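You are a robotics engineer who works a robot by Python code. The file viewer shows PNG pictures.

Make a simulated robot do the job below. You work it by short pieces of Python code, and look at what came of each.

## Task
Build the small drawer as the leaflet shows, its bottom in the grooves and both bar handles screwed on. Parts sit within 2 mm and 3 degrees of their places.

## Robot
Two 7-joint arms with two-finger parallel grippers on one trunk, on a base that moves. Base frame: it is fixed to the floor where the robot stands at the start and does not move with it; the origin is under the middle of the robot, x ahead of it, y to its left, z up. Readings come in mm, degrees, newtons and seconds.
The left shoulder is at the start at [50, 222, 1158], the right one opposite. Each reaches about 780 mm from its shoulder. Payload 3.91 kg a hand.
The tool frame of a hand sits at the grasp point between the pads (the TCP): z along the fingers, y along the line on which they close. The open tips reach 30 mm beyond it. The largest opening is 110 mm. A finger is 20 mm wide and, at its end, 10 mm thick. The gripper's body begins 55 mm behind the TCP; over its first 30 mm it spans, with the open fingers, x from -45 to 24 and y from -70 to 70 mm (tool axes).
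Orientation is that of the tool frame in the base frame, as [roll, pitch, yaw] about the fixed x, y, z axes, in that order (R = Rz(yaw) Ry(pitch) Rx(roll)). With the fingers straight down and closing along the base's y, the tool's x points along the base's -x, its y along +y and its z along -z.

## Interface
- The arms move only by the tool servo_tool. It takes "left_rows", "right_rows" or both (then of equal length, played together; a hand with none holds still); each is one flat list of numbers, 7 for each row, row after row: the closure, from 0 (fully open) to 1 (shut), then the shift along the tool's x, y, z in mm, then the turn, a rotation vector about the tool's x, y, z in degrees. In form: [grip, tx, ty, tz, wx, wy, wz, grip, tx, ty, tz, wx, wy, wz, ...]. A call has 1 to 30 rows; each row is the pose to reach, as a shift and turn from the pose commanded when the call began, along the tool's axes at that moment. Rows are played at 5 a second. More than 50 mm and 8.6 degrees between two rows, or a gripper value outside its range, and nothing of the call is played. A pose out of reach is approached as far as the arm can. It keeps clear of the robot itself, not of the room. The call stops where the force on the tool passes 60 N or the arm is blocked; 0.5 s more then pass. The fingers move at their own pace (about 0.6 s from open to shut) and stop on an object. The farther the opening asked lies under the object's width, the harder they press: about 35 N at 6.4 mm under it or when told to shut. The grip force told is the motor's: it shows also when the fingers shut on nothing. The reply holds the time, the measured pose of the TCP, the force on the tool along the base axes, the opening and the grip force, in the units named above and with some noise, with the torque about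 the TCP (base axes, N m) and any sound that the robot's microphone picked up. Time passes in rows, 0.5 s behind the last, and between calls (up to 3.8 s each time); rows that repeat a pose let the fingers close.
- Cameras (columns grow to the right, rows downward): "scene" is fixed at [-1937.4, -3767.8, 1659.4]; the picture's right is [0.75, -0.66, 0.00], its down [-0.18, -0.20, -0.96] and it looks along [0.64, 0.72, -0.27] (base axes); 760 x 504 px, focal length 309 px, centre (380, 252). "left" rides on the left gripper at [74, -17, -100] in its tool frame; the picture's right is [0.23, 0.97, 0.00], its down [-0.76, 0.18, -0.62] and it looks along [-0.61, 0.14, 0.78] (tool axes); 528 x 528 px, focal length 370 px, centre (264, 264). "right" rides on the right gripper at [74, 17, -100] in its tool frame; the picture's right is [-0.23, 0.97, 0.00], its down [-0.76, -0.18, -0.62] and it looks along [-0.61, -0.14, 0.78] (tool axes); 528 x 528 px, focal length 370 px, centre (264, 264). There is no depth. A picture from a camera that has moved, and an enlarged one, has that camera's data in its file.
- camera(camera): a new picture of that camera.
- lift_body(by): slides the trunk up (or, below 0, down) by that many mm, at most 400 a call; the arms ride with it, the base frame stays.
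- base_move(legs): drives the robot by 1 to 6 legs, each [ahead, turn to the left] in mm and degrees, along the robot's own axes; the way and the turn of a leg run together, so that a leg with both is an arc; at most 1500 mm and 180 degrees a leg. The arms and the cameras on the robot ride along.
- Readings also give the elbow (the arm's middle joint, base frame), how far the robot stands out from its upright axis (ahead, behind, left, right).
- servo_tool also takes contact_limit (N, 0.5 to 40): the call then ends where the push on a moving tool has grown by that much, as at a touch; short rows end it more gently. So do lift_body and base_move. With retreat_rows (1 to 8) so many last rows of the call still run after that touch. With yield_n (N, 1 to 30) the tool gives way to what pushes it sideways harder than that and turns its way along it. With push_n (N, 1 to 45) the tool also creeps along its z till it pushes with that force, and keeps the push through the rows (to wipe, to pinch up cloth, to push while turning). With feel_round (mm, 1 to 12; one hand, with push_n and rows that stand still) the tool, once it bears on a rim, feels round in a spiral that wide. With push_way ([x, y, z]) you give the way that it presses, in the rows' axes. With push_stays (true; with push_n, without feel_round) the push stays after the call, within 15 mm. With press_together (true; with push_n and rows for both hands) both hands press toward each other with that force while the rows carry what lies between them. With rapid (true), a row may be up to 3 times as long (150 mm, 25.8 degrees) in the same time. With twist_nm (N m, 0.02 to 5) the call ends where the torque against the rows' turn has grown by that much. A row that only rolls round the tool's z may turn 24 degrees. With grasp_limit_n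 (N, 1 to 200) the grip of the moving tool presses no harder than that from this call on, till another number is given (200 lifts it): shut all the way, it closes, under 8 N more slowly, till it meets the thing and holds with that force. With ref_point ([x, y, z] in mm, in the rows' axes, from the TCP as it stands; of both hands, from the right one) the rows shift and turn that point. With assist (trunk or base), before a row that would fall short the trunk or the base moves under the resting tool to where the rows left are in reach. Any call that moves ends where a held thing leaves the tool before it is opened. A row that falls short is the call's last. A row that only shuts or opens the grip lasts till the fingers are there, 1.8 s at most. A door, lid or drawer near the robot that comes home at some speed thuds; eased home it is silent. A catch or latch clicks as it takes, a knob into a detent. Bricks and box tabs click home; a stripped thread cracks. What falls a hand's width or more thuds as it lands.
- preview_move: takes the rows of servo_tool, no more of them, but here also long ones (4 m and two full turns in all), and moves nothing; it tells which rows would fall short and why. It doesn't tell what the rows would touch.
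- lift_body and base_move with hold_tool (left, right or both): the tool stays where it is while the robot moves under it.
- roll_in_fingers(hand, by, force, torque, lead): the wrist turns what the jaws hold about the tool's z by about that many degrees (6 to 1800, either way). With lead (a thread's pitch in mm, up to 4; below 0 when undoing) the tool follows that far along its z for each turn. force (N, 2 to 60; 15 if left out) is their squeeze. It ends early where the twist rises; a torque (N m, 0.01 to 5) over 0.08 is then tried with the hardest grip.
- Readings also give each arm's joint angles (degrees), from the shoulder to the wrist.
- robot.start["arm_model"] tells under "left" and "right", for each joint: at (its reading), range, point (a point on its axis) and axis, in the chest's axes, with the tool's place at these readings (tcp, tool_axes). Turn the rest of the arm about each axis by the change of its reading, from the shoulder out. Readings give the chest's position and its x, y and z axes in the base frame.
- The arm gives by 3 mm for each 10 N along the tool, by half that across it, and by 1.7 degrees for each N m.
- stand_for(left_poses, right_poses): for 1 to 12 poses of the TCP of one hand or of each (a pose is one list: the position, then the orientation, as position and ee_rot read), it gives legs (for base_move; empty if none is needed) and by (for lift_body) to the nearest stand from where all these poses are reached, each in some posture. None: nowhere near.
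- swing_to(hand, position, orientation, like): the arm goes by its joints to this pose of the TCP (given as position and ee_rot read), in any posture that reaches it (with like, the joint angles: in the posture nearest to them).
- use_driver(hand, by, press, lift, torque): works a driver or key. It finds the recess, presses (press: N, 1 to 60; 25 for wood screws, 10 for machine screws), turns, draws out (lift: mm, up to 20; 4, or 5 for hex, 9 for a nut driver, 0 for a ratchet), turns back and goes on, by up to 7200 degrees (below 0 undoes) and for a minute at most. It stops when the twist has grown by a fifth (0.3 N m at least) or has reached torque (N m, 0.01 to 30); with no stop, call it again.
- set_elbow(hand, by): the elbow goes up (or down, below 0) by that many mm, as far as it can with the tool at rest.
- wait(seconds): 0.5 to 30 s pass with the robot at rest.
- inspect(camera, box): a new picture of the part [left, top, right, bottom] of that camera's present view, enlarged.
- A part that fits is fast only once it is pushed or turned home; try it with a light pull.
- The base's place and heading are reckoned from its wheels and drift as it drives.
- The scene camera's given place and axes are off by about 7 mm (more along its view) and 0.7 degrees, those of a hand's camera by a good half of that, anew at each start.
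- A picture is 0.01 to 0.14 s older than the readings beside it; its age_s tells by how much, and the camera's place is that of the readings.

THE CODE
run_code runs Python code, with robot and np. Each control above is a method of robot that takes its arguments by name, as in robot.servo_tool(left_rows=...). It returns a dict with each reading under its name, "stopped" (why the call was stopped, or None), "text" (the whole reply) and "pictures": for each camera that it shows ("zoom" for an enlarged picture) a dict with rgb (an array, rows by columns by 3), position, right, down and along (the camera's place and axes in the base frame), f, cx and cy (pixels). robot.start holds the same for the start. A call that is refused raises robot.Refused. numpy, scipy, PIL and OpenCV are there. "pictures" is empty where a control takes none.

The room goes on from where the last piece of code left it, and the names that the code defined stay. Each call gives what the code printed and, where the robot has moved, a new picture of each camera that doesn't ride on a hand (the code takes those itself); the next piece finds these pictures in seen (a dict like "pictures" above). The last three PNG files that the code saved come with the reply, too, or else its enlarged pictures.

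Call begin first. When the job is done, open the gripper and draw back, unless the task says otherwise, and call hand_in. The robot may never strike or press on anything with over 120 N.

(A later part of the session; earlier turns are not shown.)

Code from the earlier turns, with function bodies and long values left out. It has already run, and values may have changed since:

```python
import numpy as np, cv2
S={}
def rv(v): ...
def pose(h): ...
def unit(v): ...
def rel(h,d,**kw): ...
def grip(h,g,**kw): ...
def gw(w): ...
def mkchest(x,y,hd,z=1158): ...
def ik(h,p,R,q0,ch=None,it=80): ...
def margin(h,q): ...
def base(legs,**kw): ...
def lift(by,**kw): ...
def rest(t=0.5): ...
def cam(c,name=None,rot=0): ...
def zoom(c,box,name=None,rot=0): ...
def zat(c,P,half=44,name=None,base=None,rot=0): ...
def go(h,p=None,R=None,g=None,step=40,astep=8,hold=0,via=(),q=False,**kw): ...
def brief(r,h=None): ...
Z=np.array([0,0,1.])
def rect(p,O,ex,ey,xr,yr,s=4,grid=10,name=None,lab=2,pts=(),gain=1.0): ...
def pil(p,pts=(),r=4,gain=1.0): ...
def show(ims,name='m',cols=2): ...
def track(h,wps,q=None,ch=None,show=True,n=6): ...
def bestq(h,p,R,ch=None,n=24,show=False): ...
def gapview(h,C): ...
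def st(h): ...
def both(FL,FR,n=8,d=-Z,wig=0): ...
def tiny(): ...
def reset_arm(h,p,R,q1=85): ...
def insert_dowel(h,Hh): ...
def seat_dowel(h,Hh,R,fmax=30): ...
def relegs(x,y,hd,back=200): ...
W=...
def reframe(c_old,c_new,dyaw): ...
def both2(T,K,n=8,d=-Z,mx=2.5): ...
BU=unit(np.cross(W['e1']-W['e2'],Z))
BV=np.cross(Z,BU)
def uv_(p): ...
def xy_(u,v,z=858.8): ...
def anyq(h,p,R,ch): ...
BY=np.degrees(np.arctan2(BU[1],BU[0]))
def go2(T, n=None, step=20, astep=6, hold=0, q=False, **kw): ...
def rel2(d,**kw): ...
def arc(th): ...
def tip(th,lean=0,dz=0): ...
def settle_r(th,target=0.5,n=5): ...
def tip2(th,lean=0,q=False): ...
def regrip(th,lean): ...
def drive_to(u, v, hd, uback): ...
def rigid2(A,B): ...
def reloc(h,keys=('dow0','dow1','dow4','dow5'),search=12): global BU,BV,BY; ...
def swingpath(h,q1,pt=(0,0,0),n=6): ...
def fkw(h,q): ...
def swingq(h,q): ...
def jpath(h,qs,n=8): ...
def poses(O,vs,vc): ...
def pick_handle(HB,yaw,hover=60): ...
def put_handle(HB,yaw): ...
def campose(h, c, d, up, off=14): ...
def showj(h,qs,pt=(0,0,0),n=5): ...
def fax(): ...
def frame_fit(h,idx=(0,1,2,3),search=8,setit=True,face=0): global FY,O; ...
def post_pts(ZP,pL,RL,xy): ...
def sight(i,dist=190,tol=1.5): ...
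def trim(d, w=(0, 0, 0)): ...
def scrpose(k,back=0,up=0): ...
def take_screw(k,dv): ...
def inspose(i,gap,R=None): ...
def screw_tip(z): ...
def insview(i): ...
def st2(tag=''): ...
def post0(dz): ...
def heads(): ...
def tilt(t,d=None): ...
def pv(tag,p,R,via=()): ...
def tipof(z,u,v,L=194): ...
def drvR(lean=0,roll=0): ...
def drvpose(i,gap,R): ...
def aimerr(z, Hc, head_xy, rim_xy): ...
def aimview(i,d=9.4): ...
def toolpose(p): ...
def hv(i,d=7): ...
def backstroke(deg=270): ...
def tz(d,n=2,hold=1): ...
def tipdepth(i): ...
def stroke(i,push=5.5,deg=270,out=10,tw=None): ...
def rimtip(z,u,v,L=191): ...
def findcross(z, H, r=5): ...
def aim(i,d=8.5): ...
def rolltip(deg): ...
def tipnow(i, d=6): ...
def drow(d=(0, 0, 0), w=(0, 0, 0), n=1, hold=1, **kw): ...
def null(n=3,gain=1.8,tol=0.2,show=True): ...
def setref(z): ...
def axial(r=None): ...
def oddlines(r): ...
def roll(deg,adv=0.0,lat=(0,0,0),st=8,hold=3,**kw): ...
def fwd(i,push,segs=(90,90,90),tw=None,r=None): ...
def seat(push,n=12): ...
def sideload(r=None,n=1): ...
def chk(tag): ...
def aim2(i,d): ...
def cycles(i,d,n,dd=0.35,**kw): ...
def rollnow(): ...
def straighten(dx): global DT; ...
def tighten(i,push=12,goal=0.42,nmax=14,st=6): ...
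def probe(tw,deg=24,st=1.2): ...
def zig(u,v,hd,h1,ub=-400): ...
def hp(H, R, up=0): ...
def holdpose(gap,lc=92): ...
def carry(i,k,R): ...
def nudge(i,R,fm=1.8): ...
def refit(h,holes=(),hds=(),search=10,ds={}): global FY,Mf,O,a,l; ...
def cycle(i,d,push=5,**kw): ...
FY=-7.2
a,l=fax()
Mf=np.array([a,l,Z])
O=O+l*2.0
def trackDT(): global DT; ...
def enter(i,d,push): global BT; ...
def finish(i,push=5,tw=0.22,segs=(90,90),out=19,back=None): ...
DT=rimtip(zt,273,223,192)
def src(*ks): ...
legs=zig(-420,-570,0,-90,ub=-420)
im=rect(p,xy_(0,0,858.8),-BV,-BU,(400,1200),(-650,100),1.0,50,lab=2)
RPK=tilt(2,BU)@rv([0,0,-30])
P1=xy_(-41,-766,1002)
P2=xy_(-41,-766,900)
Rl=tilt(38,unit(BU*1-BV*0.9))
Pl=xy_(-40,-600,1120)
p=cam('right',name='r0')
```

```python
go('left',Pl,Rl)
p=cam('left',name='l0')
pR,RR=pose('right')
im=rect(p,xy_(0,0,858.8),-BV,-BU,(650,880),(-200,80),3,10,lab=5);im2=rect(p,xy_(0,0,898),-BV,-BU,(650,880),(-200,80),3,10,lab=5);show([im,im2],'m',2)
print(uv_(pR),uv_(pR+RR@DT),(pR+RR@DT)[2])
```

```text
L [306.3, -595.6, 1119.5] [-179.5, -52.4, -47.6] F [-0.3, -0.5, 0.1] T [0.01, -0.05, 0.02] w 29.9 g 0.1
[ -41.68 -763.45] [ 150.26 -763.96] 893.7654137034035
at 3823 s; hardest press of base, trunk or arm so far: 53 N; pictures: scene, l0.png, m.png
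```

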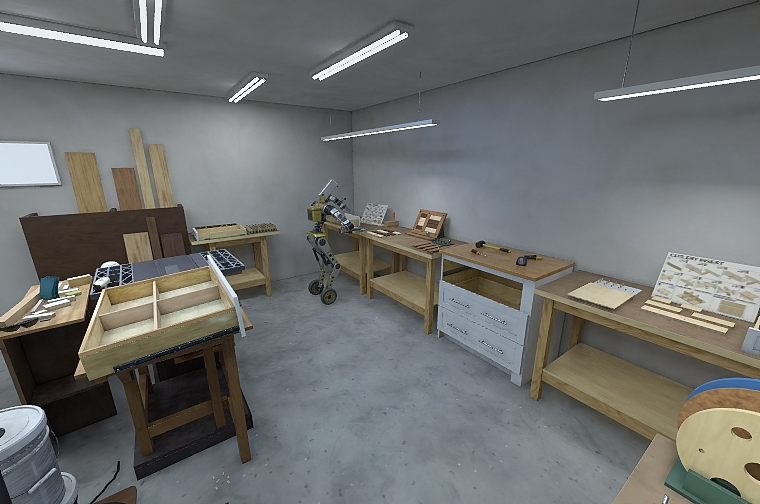

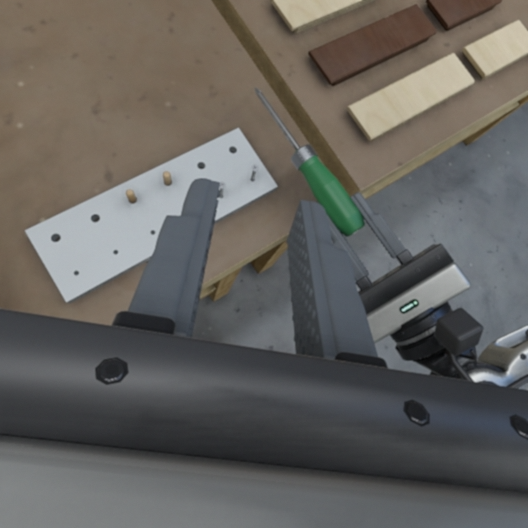

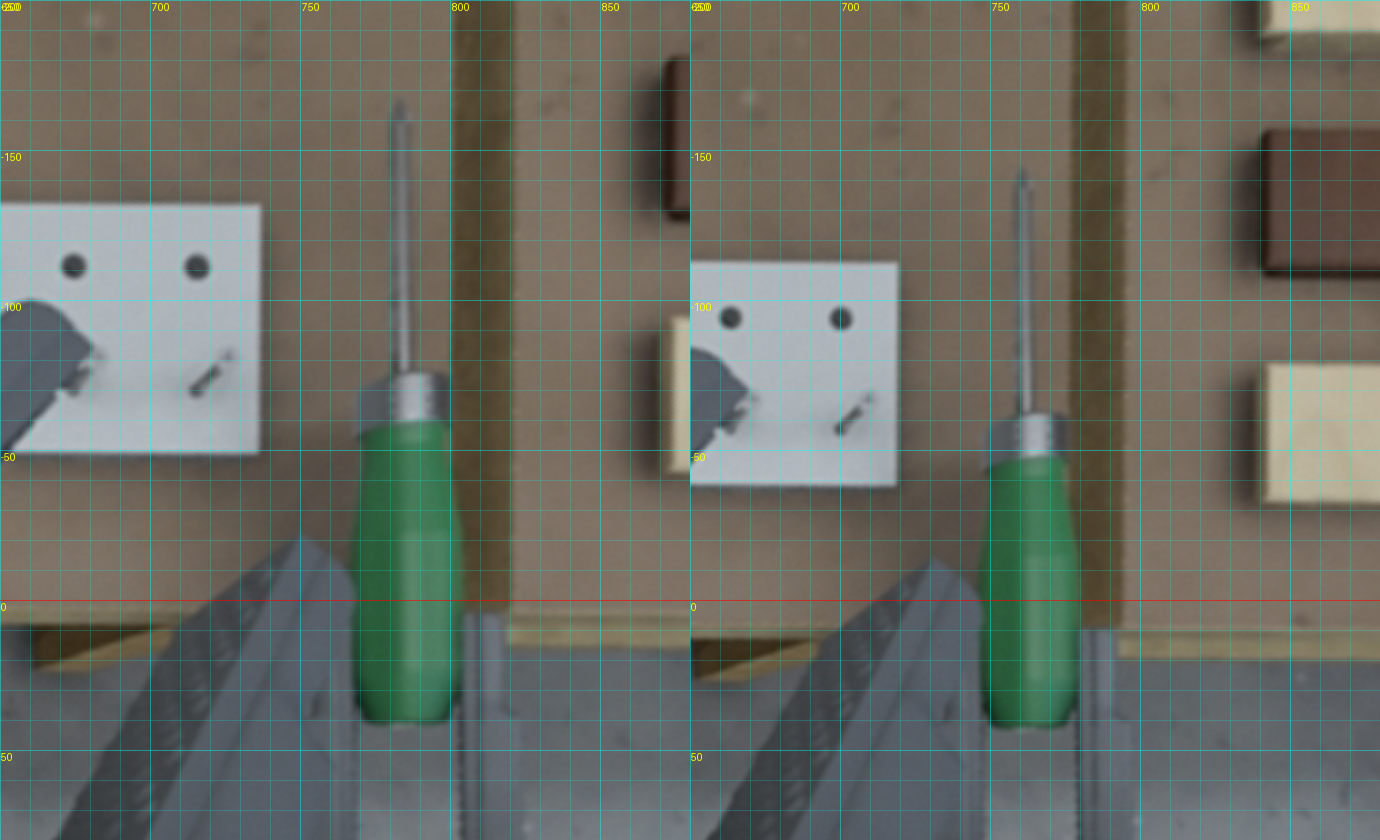

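```python
r=go('right',xy_(-40,-766,880),RPK)
r=rel('right',[0,0,-12],contact_limit=1.5,step=3)
pk=pose('right')[0].copy();print(uv_(pk),pk[2])
p=cam('right',name='r0');p=cam('left',name='l0')
```

```text
R [290.0, -757.9, 880.2] [94.0, -60.0, 80.9] F [-0.4, 0.3, -1.0] T [0.0, 0.04, -0.01] w 26.5 g 34.6
R [291.0, -759.8, 874.7] [94.1, -60.0, 80.8] F [-0.5, 0.8, -0.7] T [0.01, 0.07, 0.0] w 26.5 g 34.8
   >> stopped in row 4 (right hand): the force on the tool changed by as much as was asked; the commanded pose now lies on the row's line, as far along as the tool got
[ -40.63 -765.07] 874.7
at 3825 s; hardest press of base, trunk or arm so far: 53 N; pictures: scene, r0.png, l0.png
```

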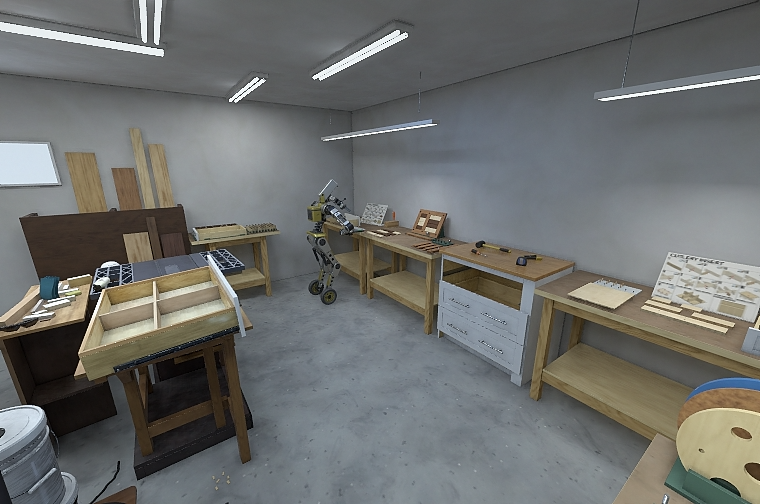

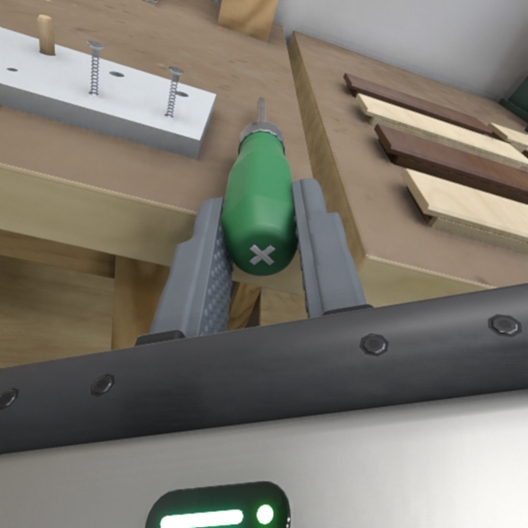

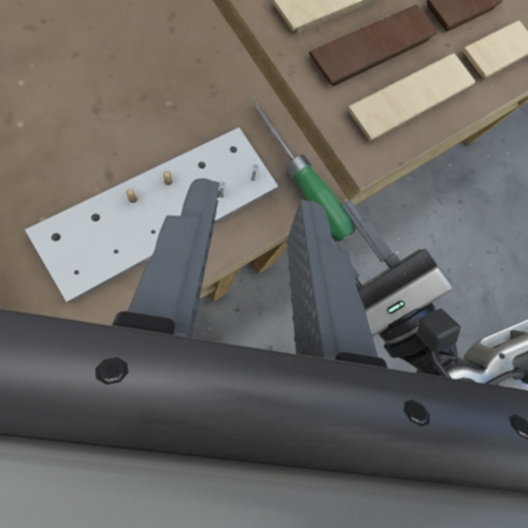

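```python
rel('right',[0,0,-1.0]);brief(rest(),'right')
grip('right',gw(31));p1=cam('right')
grip('right',gw(42));rest(1.0);p2=cam('right')
show([pil(p1),pil(p2)],'m')
```

```text
R [291.1, -759.9, 874.4] [94.0, -60.0, 80.8] F [0.7, 0.0, -0.9] T [-0.02, 0.04, 0.0] w 26.5 g 35.3
R [291.0, -759.9, 874.4] [93.9, -60.0, 80.9] F [0.3, -1.9, -0.5] T [0.03, 0.01, -0.03] w 26.5 g 34.5
R [291.2, -760.1, 872.9] [93.9, -60.0, 80.9] F [-0.8, -0.5, 0.0] T [-0.03, 0.0, 0.05] w 30.7 g 0.2
R [291.2, -760.2, 872.9] [93.9, -60.0, 80.9] F [-0.6, 0.0, 0.3] T [-0.01, -0.01, -0.01] w 41.5 g 0.0
at 3828 s; hardest press of base, trunk or arm so far: 53 N; pictures: scene, m.png
```

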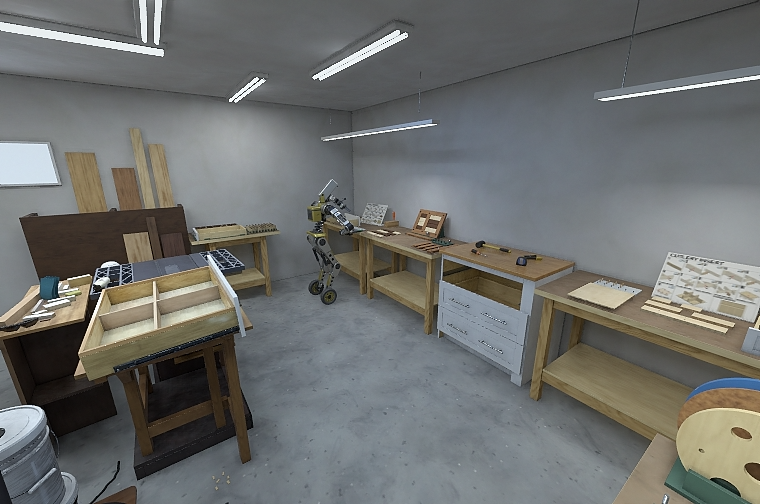

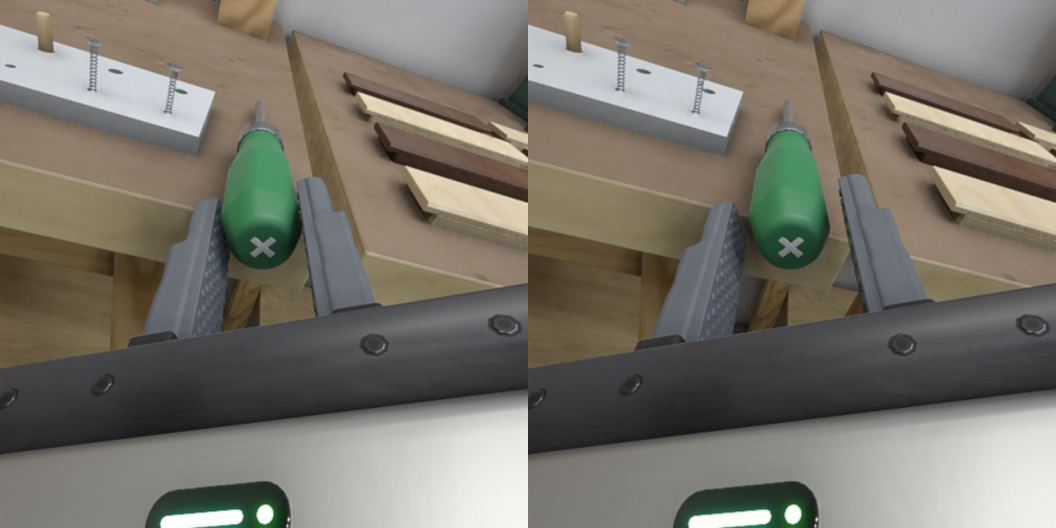

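```python
ims=[]
for k in ('scr0','scr1'):
    P=W[k].copy();P[2]=882
    z=zat('right',P,44);d=unit((P-z['position'])*[1,1,0]);ex=np.cross(d,Z)
    ims.append(rect(z,P,ex,-Z,(-12,12),(-18,16),22,1,lab=5))
show(ims,'m')
rel('right',pose('right')[1][:,0]*45)
rel('right',[0,0,70])
p=cam('left',name='l0')
W['dbutt']=xy_(-42,-765,873)
```

```text
R [294.3, -739.1, 911.4] [93.9, -60.0, 80.9] F [0.3, -0.9, 0.4] T [-0.02, 0.04, 0.01] w 41.5 g 0.0
R [294.1, -740.3, 981.3] [94.0, -60.0, 80.9] F [0.3, 0.0, 0.1] T [-0.01, 0.01, -0.01] w 41.5 g 0.1
at 3830 s; hardest press of base, trunk or arm so far: 53 N; pictures: scene, m.png, l0.png
```

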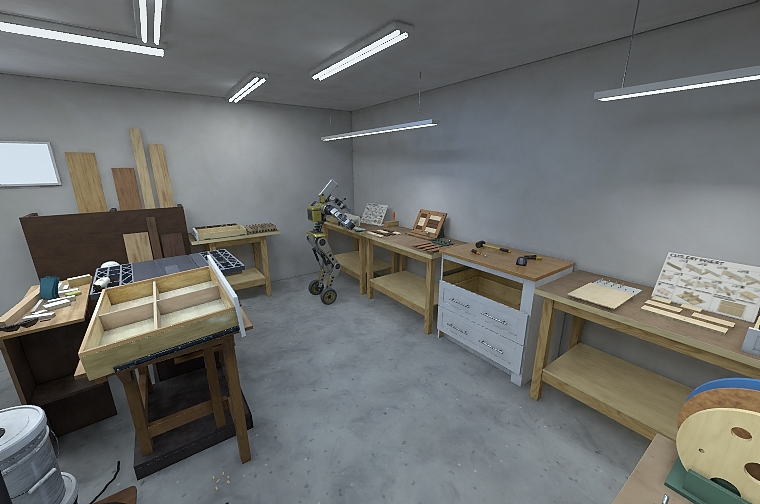

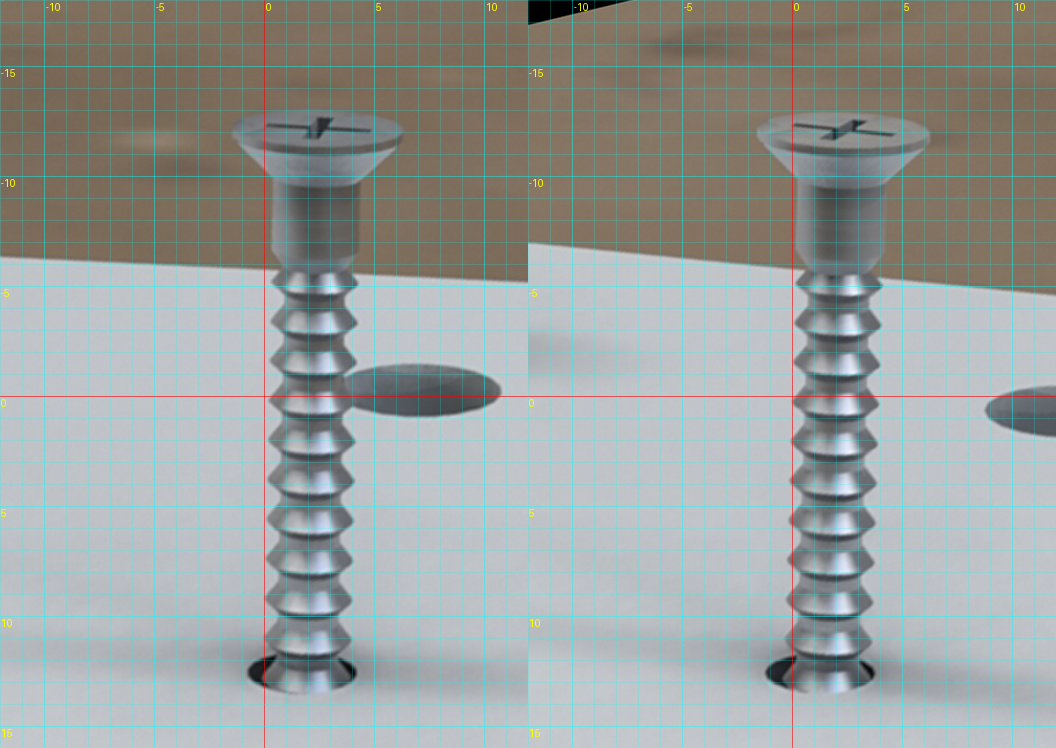

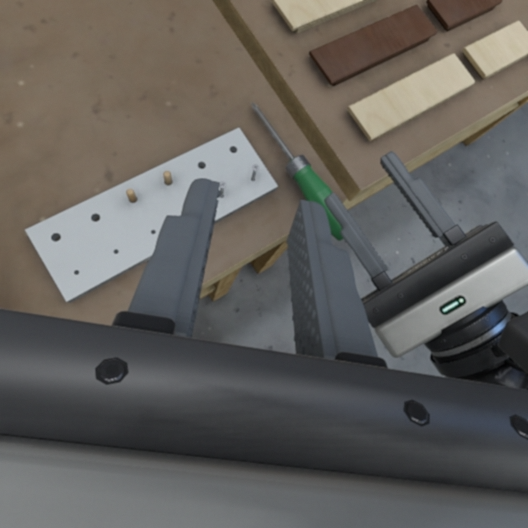

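```python
def stand(u,v,hd,z=1155):
    P=xy_(u,v);return mkchest(P[0],P[1],hd+BY,z)
def dirv(y): return BU*np.cos(np.radians(y))+BV*np.sin(np.radians(y))
def lev(yaw,rl,t=0): return tilt(t,dirv(yaw))@rv([0,0,rl])
def ikshow(tag,h,p,R,ch,q0s=None):
    out=[]
    for q0 in q0s or ([30,50,-90,120,-60,-70,-60],[30,50,-90,120,-60,-70,60],[0,30,0,110,0,-40,0],[60,40,-70,120,-120,60,70],[20,40,-50,120,100,60,90]):
        q,ok,el=ik(h,p,R,q0,ch,60)
        if ok: out.append((margin(h,q),q,el))
    out.sort(key=lambda o:-o[0])
    print(tag,h,'none' if not out else '')
    for m,q,el in out[:3]: print('     m%.0f'%m,q.round(0),'elbow uv',uv_(el).round(0),round(el[2]))
    return out
ch=stand(-420,-255,0)
ikshow('side','left',xy_(-10,-55,925),lev(0,0,20),ch);ikshow('side','right',xy_(-10,-420,925),lev(0,0,20),ch)
ch=stand(-420,-70,0)
for rl in (90,-90): ikshow('pick %d'%rl,'left',xy_(42,170,879.5),lev(0,rl),ch)
ch=stand(-440,-20,-20)
for rl in (90,-90): ikshow('pick %d'%rl,'left',xy_(42,170,879.5),lev(0,rl),ch)
print(lev(0,90).round(2))
```

```text
side left 
     m6 [ 40.  62. -82. 138. -23. -76. -88.] elbow uv [-266.  219.] 1035
     m6 [  14.   56.  -53.  138.  -24.  -70. -103.] elbow uv [-316.  204.] 982
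     m6 [  63.   61. -106.  138.  -22.  -80.  -78.] elbow uv [-228.  218.] 1076
side right 
     m7 [  8.  42. -47. 137. 153.  72.  65.] elbow uv [-326. -666.] 928
     m7 [  17.   48.  -57.  137.  -26.  -76. -107.] elbow uv [-296. -685.] 955
     m7 [ 39.  53. -81. 137. -24. -82. -93.] elbow uv [-244. -703.] 1006
pick 90 left 
     m30 [ 14.  55. -60. 114. 118.  57.  20.] elbow uv [-314.  385.] 977
     m23 [  48.   58. -101.  114.  -54.  -73. -149.] elbow uv [-244.  394.] 1034
     m18 [-16.  -5.   7. 114.  47. -11.  41.] elbow uv [-434.  130.] 864
pick -90 left 
     m30 [ 26.  57. -74. 114. -59. -63.  24.] elbow uv [-288.  393.] 999
     m30 [ 39.  58. -91. 114. -56. -69.  29.] elbow uv [-260.  395.] 1021
     m30 [-16.  17.  -8. 114. -58. -15. -19.] elbow uv [-429.  237.] 875
pick 90 left 
     m23 [ -0.  65. -54. 121. 120.  78.  25.] elbow uv [-217.  415.] 1015
     m23 [  38.   69. -100.  121.  -53.  -91. -146.] elbow uv [-154.  400.] 1054
     m11 [-25. -12.  20. 121.  38.  -5.  50.] elbow uv [-436.  156.] 882
pick -90 left 
     m23 [ 30.  69. -89. 121. -55. -89.  32.] elbow uv [-166.  405.] 1046
     m23 [ 17.  68. -75. 121. -57. -85.  29.] elbow uv [-185.  411.] 1034
     m23 [-30.  12.   4. 121. -75. -23.  -3.] elbow uv [-416.  277.] 894
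[[-0.09 -0.    1.  ]
 [-1.   -0.   -0.09]
 [ 0.   -1.    0.  ]]
at 3830 s; hardest press of base, trunk or arm so far: 53 N; pictures: none, as the robot has not moved
```

```python
for st_ in ((-430,-70,5),(-440,-130,15)):
    ch=stand(*st_)
    for rl in (-90,90): ikshow('pick %s %d'%(st_,rl),'right',xy_(30,125,879.5),lev(15,rl),ch)
# handover, robot at (-650,-480,0)
ch=stand(-650,-480,0)
def bpt(C,yaw,x,y): return C+dirv(yaw)*x+dirv(yaw+90)*y
C=xy_(-650+560,-480+20,960);yb=38
for rl in (-90,90): ikshow('ho %d'%rl,'right',bpt(C,yb,-168,-45),lev(yb+15,rl),ch)
for rl in (-90,90): ikshow('ho %d'%rl,'left',bpt(C,yb,0,108),lev(yb-90,rl),ch)
print(uv_(bpt(C,yb,-168,-45)),uv_(bpt(C,yb,0,108)))
for u in (-280,-35):
    for rl in (-90,90): ikshow('ins %d %d'%(u,rl),'left',xy_(u,-228,872.8),lev(-3,rl),stand(-680,-480,5))
```

```text
pick (-430, -70, 5) -90 right 
     m12 [ 27. -11. -72.  71. 112.  61.   0.] elbow uv [-232. -201.] 900
     m7 [  50.   -9. -102.   71.  -40.  -80. -165.] elbow uv [-147. -200.] 966
pick (-430, -70, 5) 90 right 
     m14 [ 43.  -9. -93.  71. -49. -75.  10.] elbow uv [-169. -206.] 941
     m13 [ 30. -10. -76.  71. -64. -64.   2.] elbow uv [-219. -204.] 906
     m0 [  7. -23. -45.  71. -98. -38.  -3.] elbow uv [-325. -156.] 889
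pick (-440, -130, 15) -90 right 
     m10 [  53.  -12. -101.   61.  -35.  -83. -162.] elbow uv [-137. -195.] 978
     m9 [ 32. -14. -69.  61. 113.  66.   4.] elbow uv [-206. -206.] 917
pick (-440, -130, 15) 90 right 
     m12 [ 45. -11. -90.  61. -46. -78.  12.] elbow uv [-156. -203.] 953
     m10 [ 34. -13. -72.  61. -64. -68.   5.] elbow uv [-199. -206.] 920
     m0 [ 17. -23. -44.  61. -94. -49.   1.] elbow uv [-279. -183.] 902
ho -90 right 
     m30 [  0.   8.   4. 114.  82. -57.  29.] elbow uv [-580. -746.] 861
     m30 [ 41.  62. -72. 114.  55.  15.  94.] elbow uv [-493. -957.] 1043
     m30 [  66.   63. -101.  114. -105.  -25. -100.] elbow uv [-463. -959.] 1089
ho 90 right 
     m30 [ 19.  55. -43. 114. -20.  10. -18.] elbow uv [-527. -938.] 987
     m30 [  60.   63.  -95.  114. -108.  -23.   82.] elbow uv [-470. -959.] 1078
     m30 [ 12.  50. -33. 114. -52.  14.  10.] elbow uv [-542. -921.] 961
ho -90 left 
     m37 [ 29.  51. -51. 107. -18.   9. -18.] elbow uv [-491.  -38.] 985
     m37 [  62.   57.  -93.  107. -107.  -21.   84.] elbow uv [-443.  -19.] 1070
     m37 [ 24.  47. -43. 107. -46.  11.   6.] elbow uv [-502.  -48.] 967
ho 90 left 
     m37 [ 47.  56. -75. 107.  56.  13.  95.] elbow uv [-463.  -21.] 1036
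     m37 [  68.   57. -102.  107. -102.  -25.  -99.] elbow uv [-434.  -20.] 1085
     m28 [ 32.  52. -55. 107.   1.   8. 144.] elbow uv [-486.  -33.] 995
[-194.68 -598.89] [-156.49 -374.89]
ins -280 -90 left 
     m26 [ 23.  61. -78. 118. -68. -61.  28.] elbow uv [-604.    0.] 1006
     m26 [ 37.  61. -95. 118. -65. -68.  31.] elbow uv [-576.    3.] 1024
     m26 [-24.  15.  -6. 118. -56.  -4. -22.] elbow uv [-757. -188.] 885
ins -280 90 left 
     m26 [-25.   8.  -1. 118.  61.  -5.  36.] elbow uv [-758. -224.] 879
     m26 [  9.  58. -61. 118. 110.  54.  25.] elbow uv [-634.   -9.] 985
     m25 [  44.   60. -103.  118.  -64.  -71. -147.] elbow uv [-562.    3.] 1033
ins -35 -90 left 
     m56 [ 55.  33. -88.  67. -58. -40.  44.] elbow uv [-447.  -92.] 1007
     m53 [ 43.  30. -64.  67. -68. -29.  35.] elbow uv [-474. -106.] 965
     m30 [ 24.   7. -11.  67. -55.   1. -24.] elbow uv [-513. -210.] 894
ins -35 90 left 
     m52 [ 43.  30. -64.  67. 112.  29.  35.] elbow uv [-474. -106.] 965
     m41 [  62.   32. -101.   67.  -53.  -44. -131.] elbow uv [-432.  -93.] 1029
     m31 [ 25.   8. -14.  67.  69.   1.  34.] elbow uv [-512. -203.] 895
at 3830 s; hardest press of base, trunk or arm so far: 53 N; pictures: none, as the robot has not moved
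```

```python
def bf():
    x,y,h=S['robot x, y, heading'];f=np.array([np.cos(np.radians(h)),np.sin(np.radians(h)),0]);return np.array([x,y,0.]),f,np.cross(Z,f),h-BY
def rb(ah,lf,z):
    B,f,s,h=bf();return B+f*ah+s*lf+Z*z
def inb(P):
    B,f,s,h=bf();P=np.array(P,float);return np.array([(P-B)@f,(P-B)@s,P[2]]).round(0)
def state():
    print('base uv',uv_(S['robot x, y, heading'][:2]).round(0),'hd %.1f'%bf()[3],'chest %.0f'%S['chest position'][2],'out',S['stands out'])
    for h in ('left','right'): print(' ',h,'tcp uv',uv_(pose(h)[0]).round(1),pose(h)[0][2],'rel',inb(pose(h)[0]),'elbow rel',inb(S[h+'_elbow']),'q',np.round(S[h+'_joint angles']).astype(int).tolist())
h0=bf()[3]
go('left',rb(440,120,1170),lev(h0-25,0,40))
lift(65)
track('right',[(rb(420,-130,1030),lev(h0+10,30)),(rb(420,-90,1030),lev(h0+15,90))])
go('right',rb(420,-90,1030),lev(h0+15,90),via=[(rb(420,-130,1030),lev(h0+10,30))],g=gw(14))
state()
```

```text
L [383.9, -447.0, 1168.3] [-179.8, -50.6, -30.4] F [-0.2, 0.3, -0.4] T [0.0, -0.01, 0.0] w 29.9 g 0.2
L [382.8, -447.7, 1234.7] [-179.7, -50.4, -30.5] F [-0.1, -0.2, 0.1] T [-0.01, -0.02, -0.02] w 29.9 g 0.1
R [294.1, -740.4, 1046.6] [94.0, -60.1, 81.0] F [-0.5, -0.2, 0.9] T [0.03, 0.01, 0.0] w 41.5 g 0.1
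chest [-63.7, -528.5, 1225.1] [-466.0, 17.0]
    [ 341. -698. 1030.] m2 [ 30.  51. -76. 133. -50. -67. -58.] [  52. -983. 1054.]
    [ 345. -658. 1030.] m12 [ 21.  44. -66. 131. -50. -58.  -7.] [  39. -953. 1015.]
R [345.1, -657.1, 1028.1] [-90.0, -0.1, -80.1] F [-0.4, 0.3, 0.1] T [0.02, 0.0, 0.0] w 13.8 g 0.0
base uv [-417. -569.] hd 0.1 chest 1225 out [475.0, 293.0, 515.0, 480.0]
  left tcp uv [  22.4 -446. ] 1235.2 rel [ 439.  123. 1235.] elbow rel [ 226.  457. 1294.] q [112, 55, -84, 129, -106, 69, 56]
  right tcp uv [   4.  -657.9] 1028.1 rel [ 420.  -89. 1028.] elbow rel [ 138. -409. 1014.] q [21, 43, -66, 131, -49, -58, -8]
at 3837 s; hardest press of base, trunk or arm so far: 53 N; pictures: scene
```

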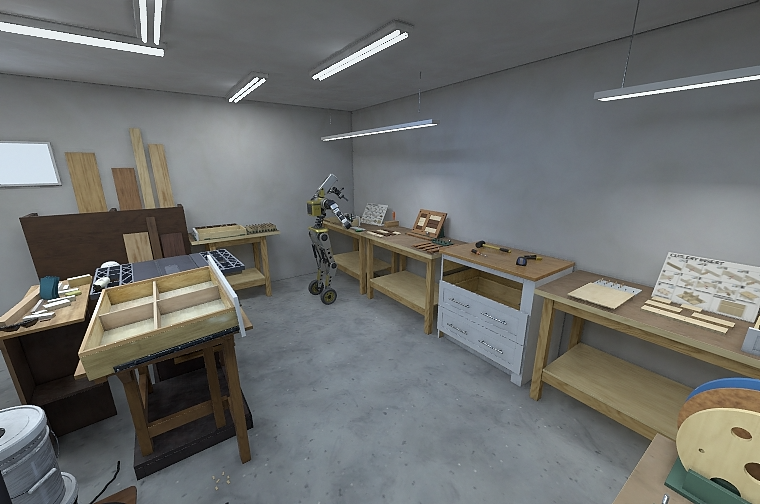

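```python
track('left',[(rb(560,30,1270),lev(h0-15,0,45))])
go('left',rb(560,30,1270),lev(h0-15,0,45));state()
```

```text
[ 495. -551. 1270.] m27 [ 113.   22.  -87.   88. -105.   75.   55.] [ 273. -240. 1337.]
L [494.4, -552.3, 1271.0] [179.5, -44.7, -19.7] F [-0.2, 0.4, -0.2] T [-0.01, -0.01, 0.01] w 29.9 g 0.0
base uv [-417. -569.] hd 0.1 chest 1225 out [592.0, 293.0, 377.0, 480.0]
  left tcp uv [ 143.2 -540. ] 1271.0 rel [ 560.   28. 1271.] elbow rel [ 312.  316. 1337.] q [113, 22, -87, 88, -104, 75, 55]
  right tcp uv [   3.8 -657.6] 1028.3 rel [ 420.  -89. 1028.] elbow rel [ 138. -409. 1014.] q [21, 43, -66, 131, -50, -58, -8]
at 3838 s; hardest press of base, trunk or arm so far: 53 N; pictures: scene
```

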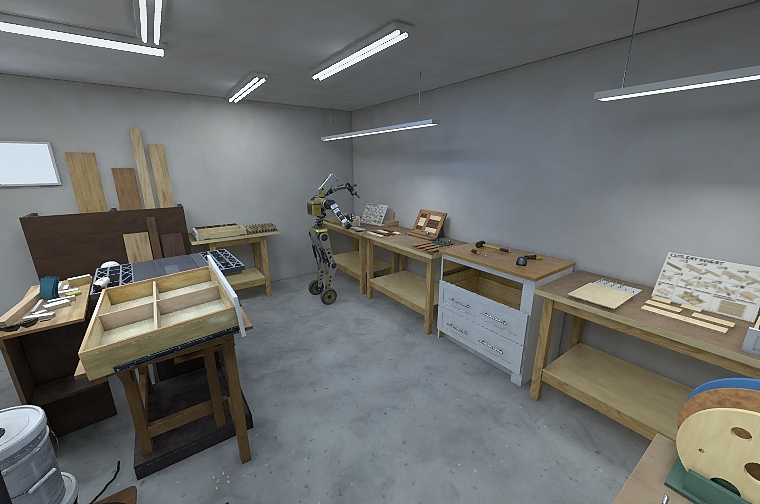

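```python
legs=zig(-410,-35,0,-90,ub=-420);print(legs)
base(legs);state()
p=cam('left',name='l0');p2=cam('right',name='r0')
```

```text
turn points [-420. -569.] [-420.  -35.]
[[-3.4, 0.0], [0.0, -90.1], [-534.2, 0.0], [0.0, 90.0], [10.0, 0.0]]
L [568.7, -38.9, 1269.4] [179.6, -44.9, -20.6] F [-0.5, 0.0, 0.0] T [0.0, 0.0, 0.0] w 29.9 g 0.1
R [415.8, -140.2, 1029.6] [-90.0, -0.3, -81.2] F [0.1, 0.5, 0.5] T [-0.03, 0.0, 0.0] w 13.8 g 0.0
base [9.5, -4.2, -6.3] [9.4, -3.5, 1225.0] [592.0, 293.0, 376.0, 480.0]
base uv [-389.  -38.] hd -1.1 chest 1225 out [592.0, 293.0, 376.0, 480.0]
  left tcp uv [170.8 -22. ] 1269.4 rel [ 560.   27. 1269.] elbow rel [ 312.  315. 1337.] q [113, 22, -87, 88, -105, 75, 55]
  right tcp uv [  27.7 -136.7] 1029.6 rel [ 419.  -91. 1030.] elbow rel [ 139. -411. 1014.] q [21, 43, -66, 131, -50, -58, -8]
at 3850 s; hardest press of base, trunk or arm so far: 53 N; pictures: scene, l0.png, r0.png
```

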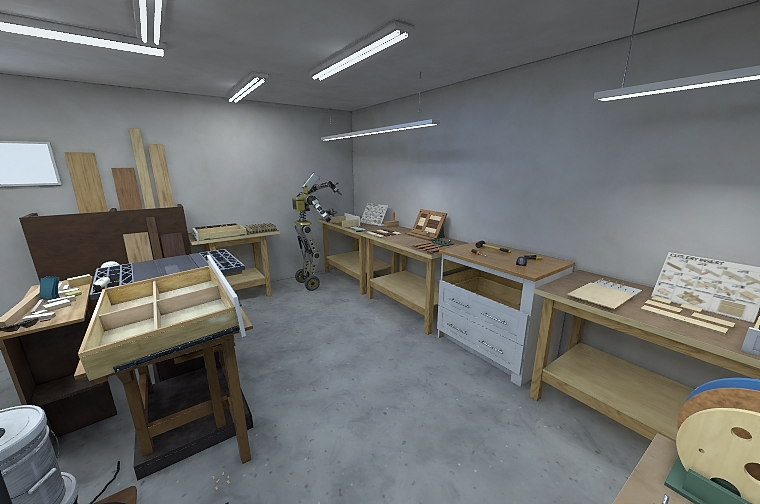

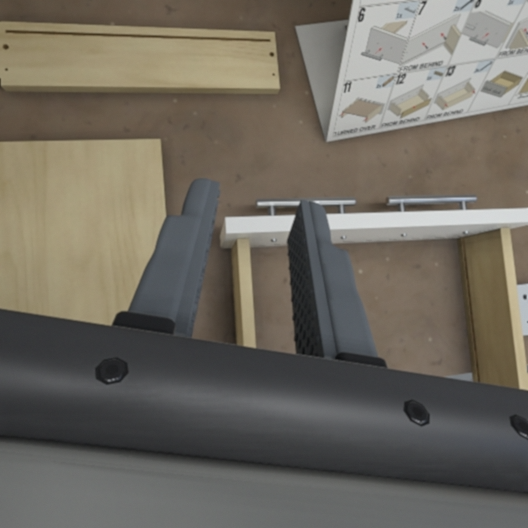

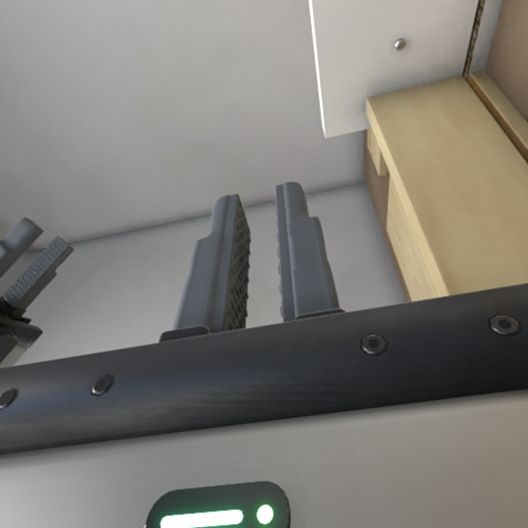

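```python
h0=bf()[3]
T=(rb(470,20,1230),lev(h0-10,35,62));track('left',[T])
go('left',*T,g=gw(90));state()
p=cam('left',name='l0')
im=rect(p,xy_(0,0,881),-BV,-BU,(-350,120),(-420,80),2,10,lab=5);im2=rect(p,xy_(0,0,858.8),-BV,-BU,(-350,120),(-420,80),2,10,lab=5);show([im,im2],'m',2)
```

```text
[ 479.  -36. 1230.] m28 [116.  21. -88.  97. -91.  87.  32.] [ 349.  270. 1349.]
L [478.8, -35.5, 1230.9] [-163.1, -22.7, -54.7] F [0.2, -0.5, -0.4] T [-0.01, -0.01, 0.01] w 89.4 g 0.0
base uv [-389.  -38.] hd -1.1 chest 1225 out [524.0, 293.0, 366.0, 480.0]
  left tcp uv [ 81.  -26.8] 1230.9 rel [ 470.   20. 1231.] elbow rel [ 310.  312. 1346.] q [115, 21, -87, 97, -91, 88, 32]
  right tcp uv [  27.4 -136.7] 1029.8 rel [ 418.  -91. 1030.] elbow rel [ 139. -411. 1014.] q [21, 43, -66, 131, -50, -58, -8]
at 3852 s; hardest press of base, trunk or arm so far: 53 N; pictures: scene, l0.png, m.png
```

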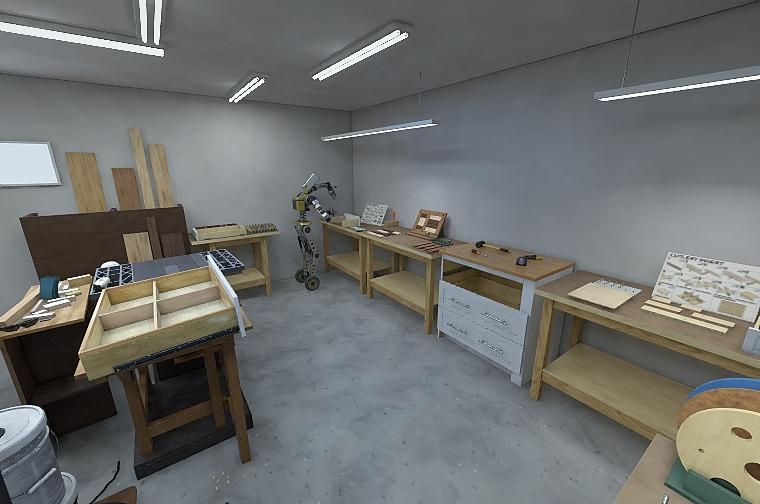

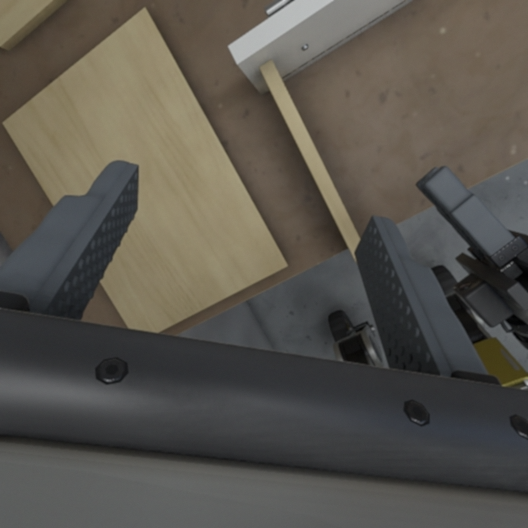

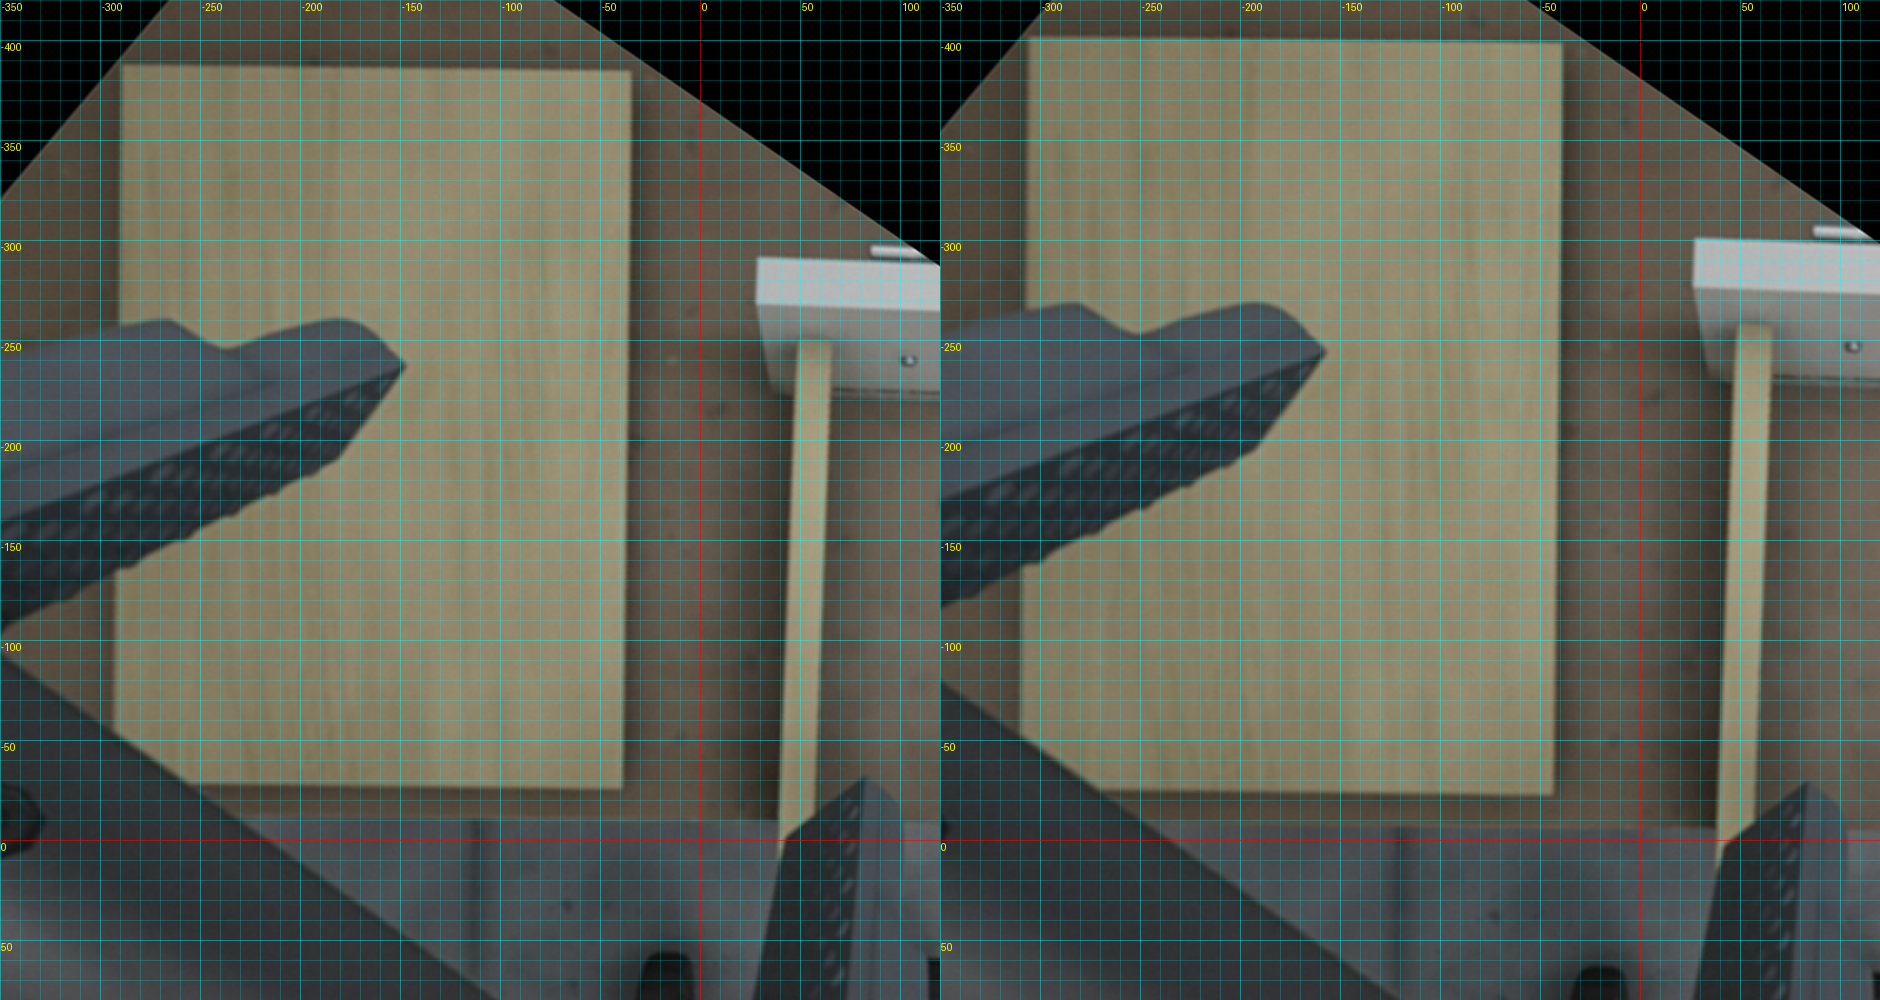

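```python
def reref(old,new):
    global BU,BV,BY,O,FY,a,l,Mf
    A=[xy_(*p) for p in old];B=[xy_(*p) for p in new];uo=uv_(O);fy=FY-BY
    c0,c1,th,res=rigid2(A,B);print('reref',c1-c0,'%.2f deg res %.2f'%(th,res))
    reframe(c0,c1,th);BU=unit(np.cross(W['e1']-W['e2'],Z));BV=np.cross(Z,BU);BY=np.degrees(np.arctan2(BU[1],BU[0]))
    O=xy_(uo[0],uo[1],O[2]);FY=BY+fy;a,l=fax();Mf=np.array([a,l,Z])
O=xy_(213.2,-236.7,924.9);FY=BY-2.6;a,l=fax();Mf=np.array([a,l,Z])
reref([(18,43),(377,41),(379,296)],[(26,38.5),(384.5,34.5),(388,289)])
state()
base([[-38,0]])
RB=lev(15,90)
PB=xy_(38,125,879.5)
P0=PB-RB[:,2]*68
track('right',[(P0+Z*150,RB)]);pv('over',P0+Z*150,RB)
ikshow('pre','right',P0,RB,mkchest(*S['robot x, y, heading'],1155));ikshow('pick','right',PB,RB,mkchest(*S['robot x, y, heading'],1155));state()
```

```text
reref [ 7.59 -6.71] -0.33 deg res 0.32
base uv [-396.  -36.] hd -0.8 chest 1225 out [524.0, 293.0, 366.0, 480.0]
  left tcp uv [ 73.7 -21.8] 1230.9 rel [ 470.   20. 1231.] elbow rel [ 310.  312. 1346.] q [115, 21, -87, 97, -91, 88, 32]
  right tcp uv [  20.7 -132. ] 1029.8 rel [ 418.  -91. 1030.] elbow rel [ 139. -411. 1014.] q [21, 43, -66, 131, -50, -58, -8]
L [443.6, -30.2, 1230.9] [-162.9, -22.6, -54.7] F [0.5, -0.1, -0.3] T [-0.01, 0.03, 0.03] w 89.4 g 0.0
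R [380.2, -135.9, 1030.0] [-90.0, -0.3, -81.2] F [-0.5, 0.7, -0.5] T [0.02, -0.01, 0.0] w 13.8 g 0.1
base [-28.0, -1.0, -6.2] [-26.5, 1.1, 1224.3] [525.0, 293.0, 366.0, 480.0]
    [ 390.  103. 1030.] m18 [ 26.  -4. -77.  99. -58. -69. -19.] [ 134. -200.  960.]
over : every row is in reach
pre right 
     m20 [ 38.  -3. -96.  86. -53. -78.   5.] elbow uv [-207. -228.] 919
     m20 [ 23.  -3. -81.  86. -66. -66.  -3.] elbow uv [-266. -225.] 885
     m4 [  -9.  -19.  -46.   86. -103.  -29.   -8.] elbow uv [-414. -147.] 880
pick right 
     m16 [ 44.  -7. -94.  72. -49. -70.  10.] elbow uv [-185. -203.] 942
     m14 [ 30.  -9. -76.  72. -64. -58.   2.] elbow uv [-236. -197.] 905
     m1 [  6. -22. -44.  72. -97. -32.  -5.] elbow uv [-342. -136.] 887
base uv [-434.  -36.] hd -0.7 chest 1224 out [525.0, 293.0, 366.0, 480.0]
  left tcp uv [ 38.2 -20. ] 1230.9 rel [ 472.   22. 1231.] elbow rel [ 310.  312. 1347.] q [115, 21, -87, 97, -91, 88, 32]
  right tcp uv [ -14.8 -131.3] 1030.0 rel [ 420.  -90. 1030.] elbow rel [ 140. -410. 1011.] q [21, 43, -66, 131, -50, -58, -8]
at 3853 s; hardest press of base, trunk or arm so far: 53 N; pictures: scene
```

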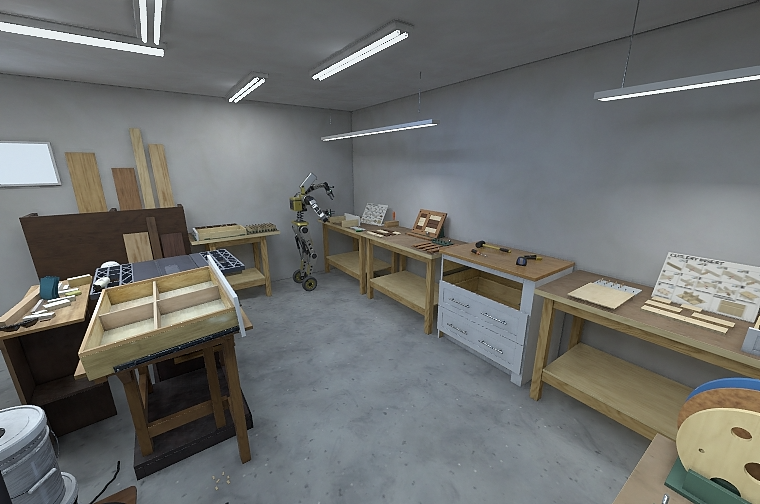

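```python
go('right',P0+Z*150,RB)
lift(-65)
pv('down',P0+Z*12,RB)
go('right',P0+Z*12,RB,contact_limit=4);state()
p=cam('left',name='l0');p2=cam('right',name='r0',rot=-90)
```

```text
R [391.4, 103.7, 1034.3] [-90.1, 0.3, -80.6] F [-0.2, 0.1, -0.2] T [0.0, -0.02, -0.03] w 13.8 g 0.0
L [442.0, -30.4, 1168.0] [-162.9, -22.8, -54.6] F [0.0, 0.6, 0.7] T [0.02, 0.02, -0.02] w 89.4 g 0.1
R [390.4, 104.0, 968.9] [-90.1, 0.3, -80.5] F [-0.3, -0.8, -0.2] T [0.01, -0.02, 0.02] w 13.8 g 0.0
chest [-26.6, 1.5, 1159.1] [-401.0, 81.0]
down : every row is in reach
R [390.9, 103.7, 889.2] [-89.7, -0.3, -80.5] F [0.8, -0.4, 0.2] T [0.01, 0.0, -0.02] w 13.8 g 0.0
base uv [-434.  -36.] hd -0.7 chest 1159 out [525.0, 293.0, 366.0, 293.0]
  left tcp uv [ 37.3 -20.8] 1166.9 rel [ 471.   21. 1167.] elbow rel [ 308.  313. 1282.] q [115, 21, -87, 97, -91, 88, 32]
  right tcp uv [-27.2 108.3] 889.2 rel [405. 149. 889.] elbow rel [ 171. -183.  887.] q [23, -3, -80, 87, -66, -65, -4]
at 3860 s; hardest press of base, trunk or arm so far: 53 N; pictures: scene, l0.png, r0.png
```

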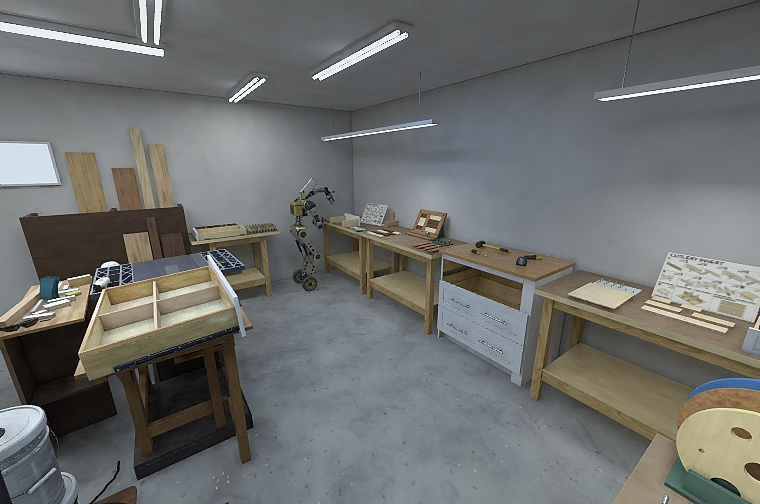

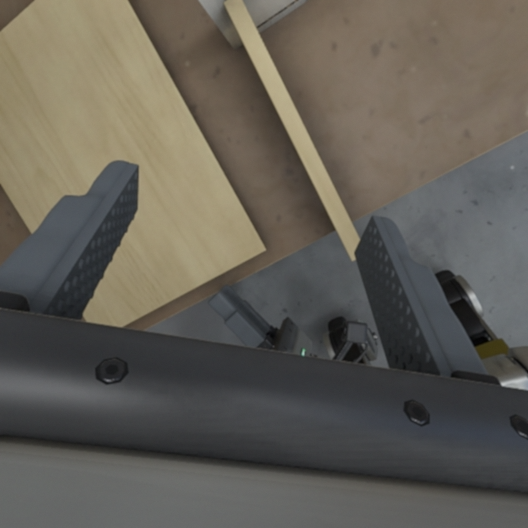

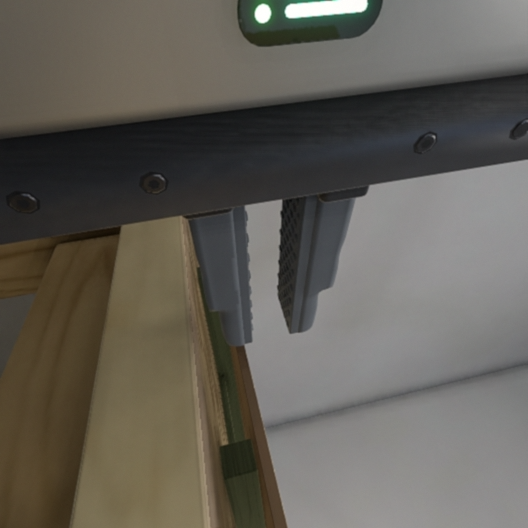

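```python
p2=cam('right');z=zat('right',xy_(18,125,879),110)
im=rect(z,xy_(18,0,0),-BV,-Z,(-200,-60),(-910,-845),9,5,lab=2,gain=1.4)
im1=rect(p2,xy_(18,0,0),-BV,-Z,(-320,-40),(-910,-845),4.5,10,lab=2,gain=1.4)
show([im,im1],'m',1);print(uv_(p2['position']),p2['position'][2])
pl=cam('left');im=rect(pl,xy_(0,0,880),-BV,-BU,(-220,80),(-100,120),3,10,lab=5);show([im],'m2',1)
```

```text
[-109.24    8.61] 870.8130019120474
at 3860 s; hardest press of base, trunk or arm so far: 53 N; pictures: m.png, m2.png
```

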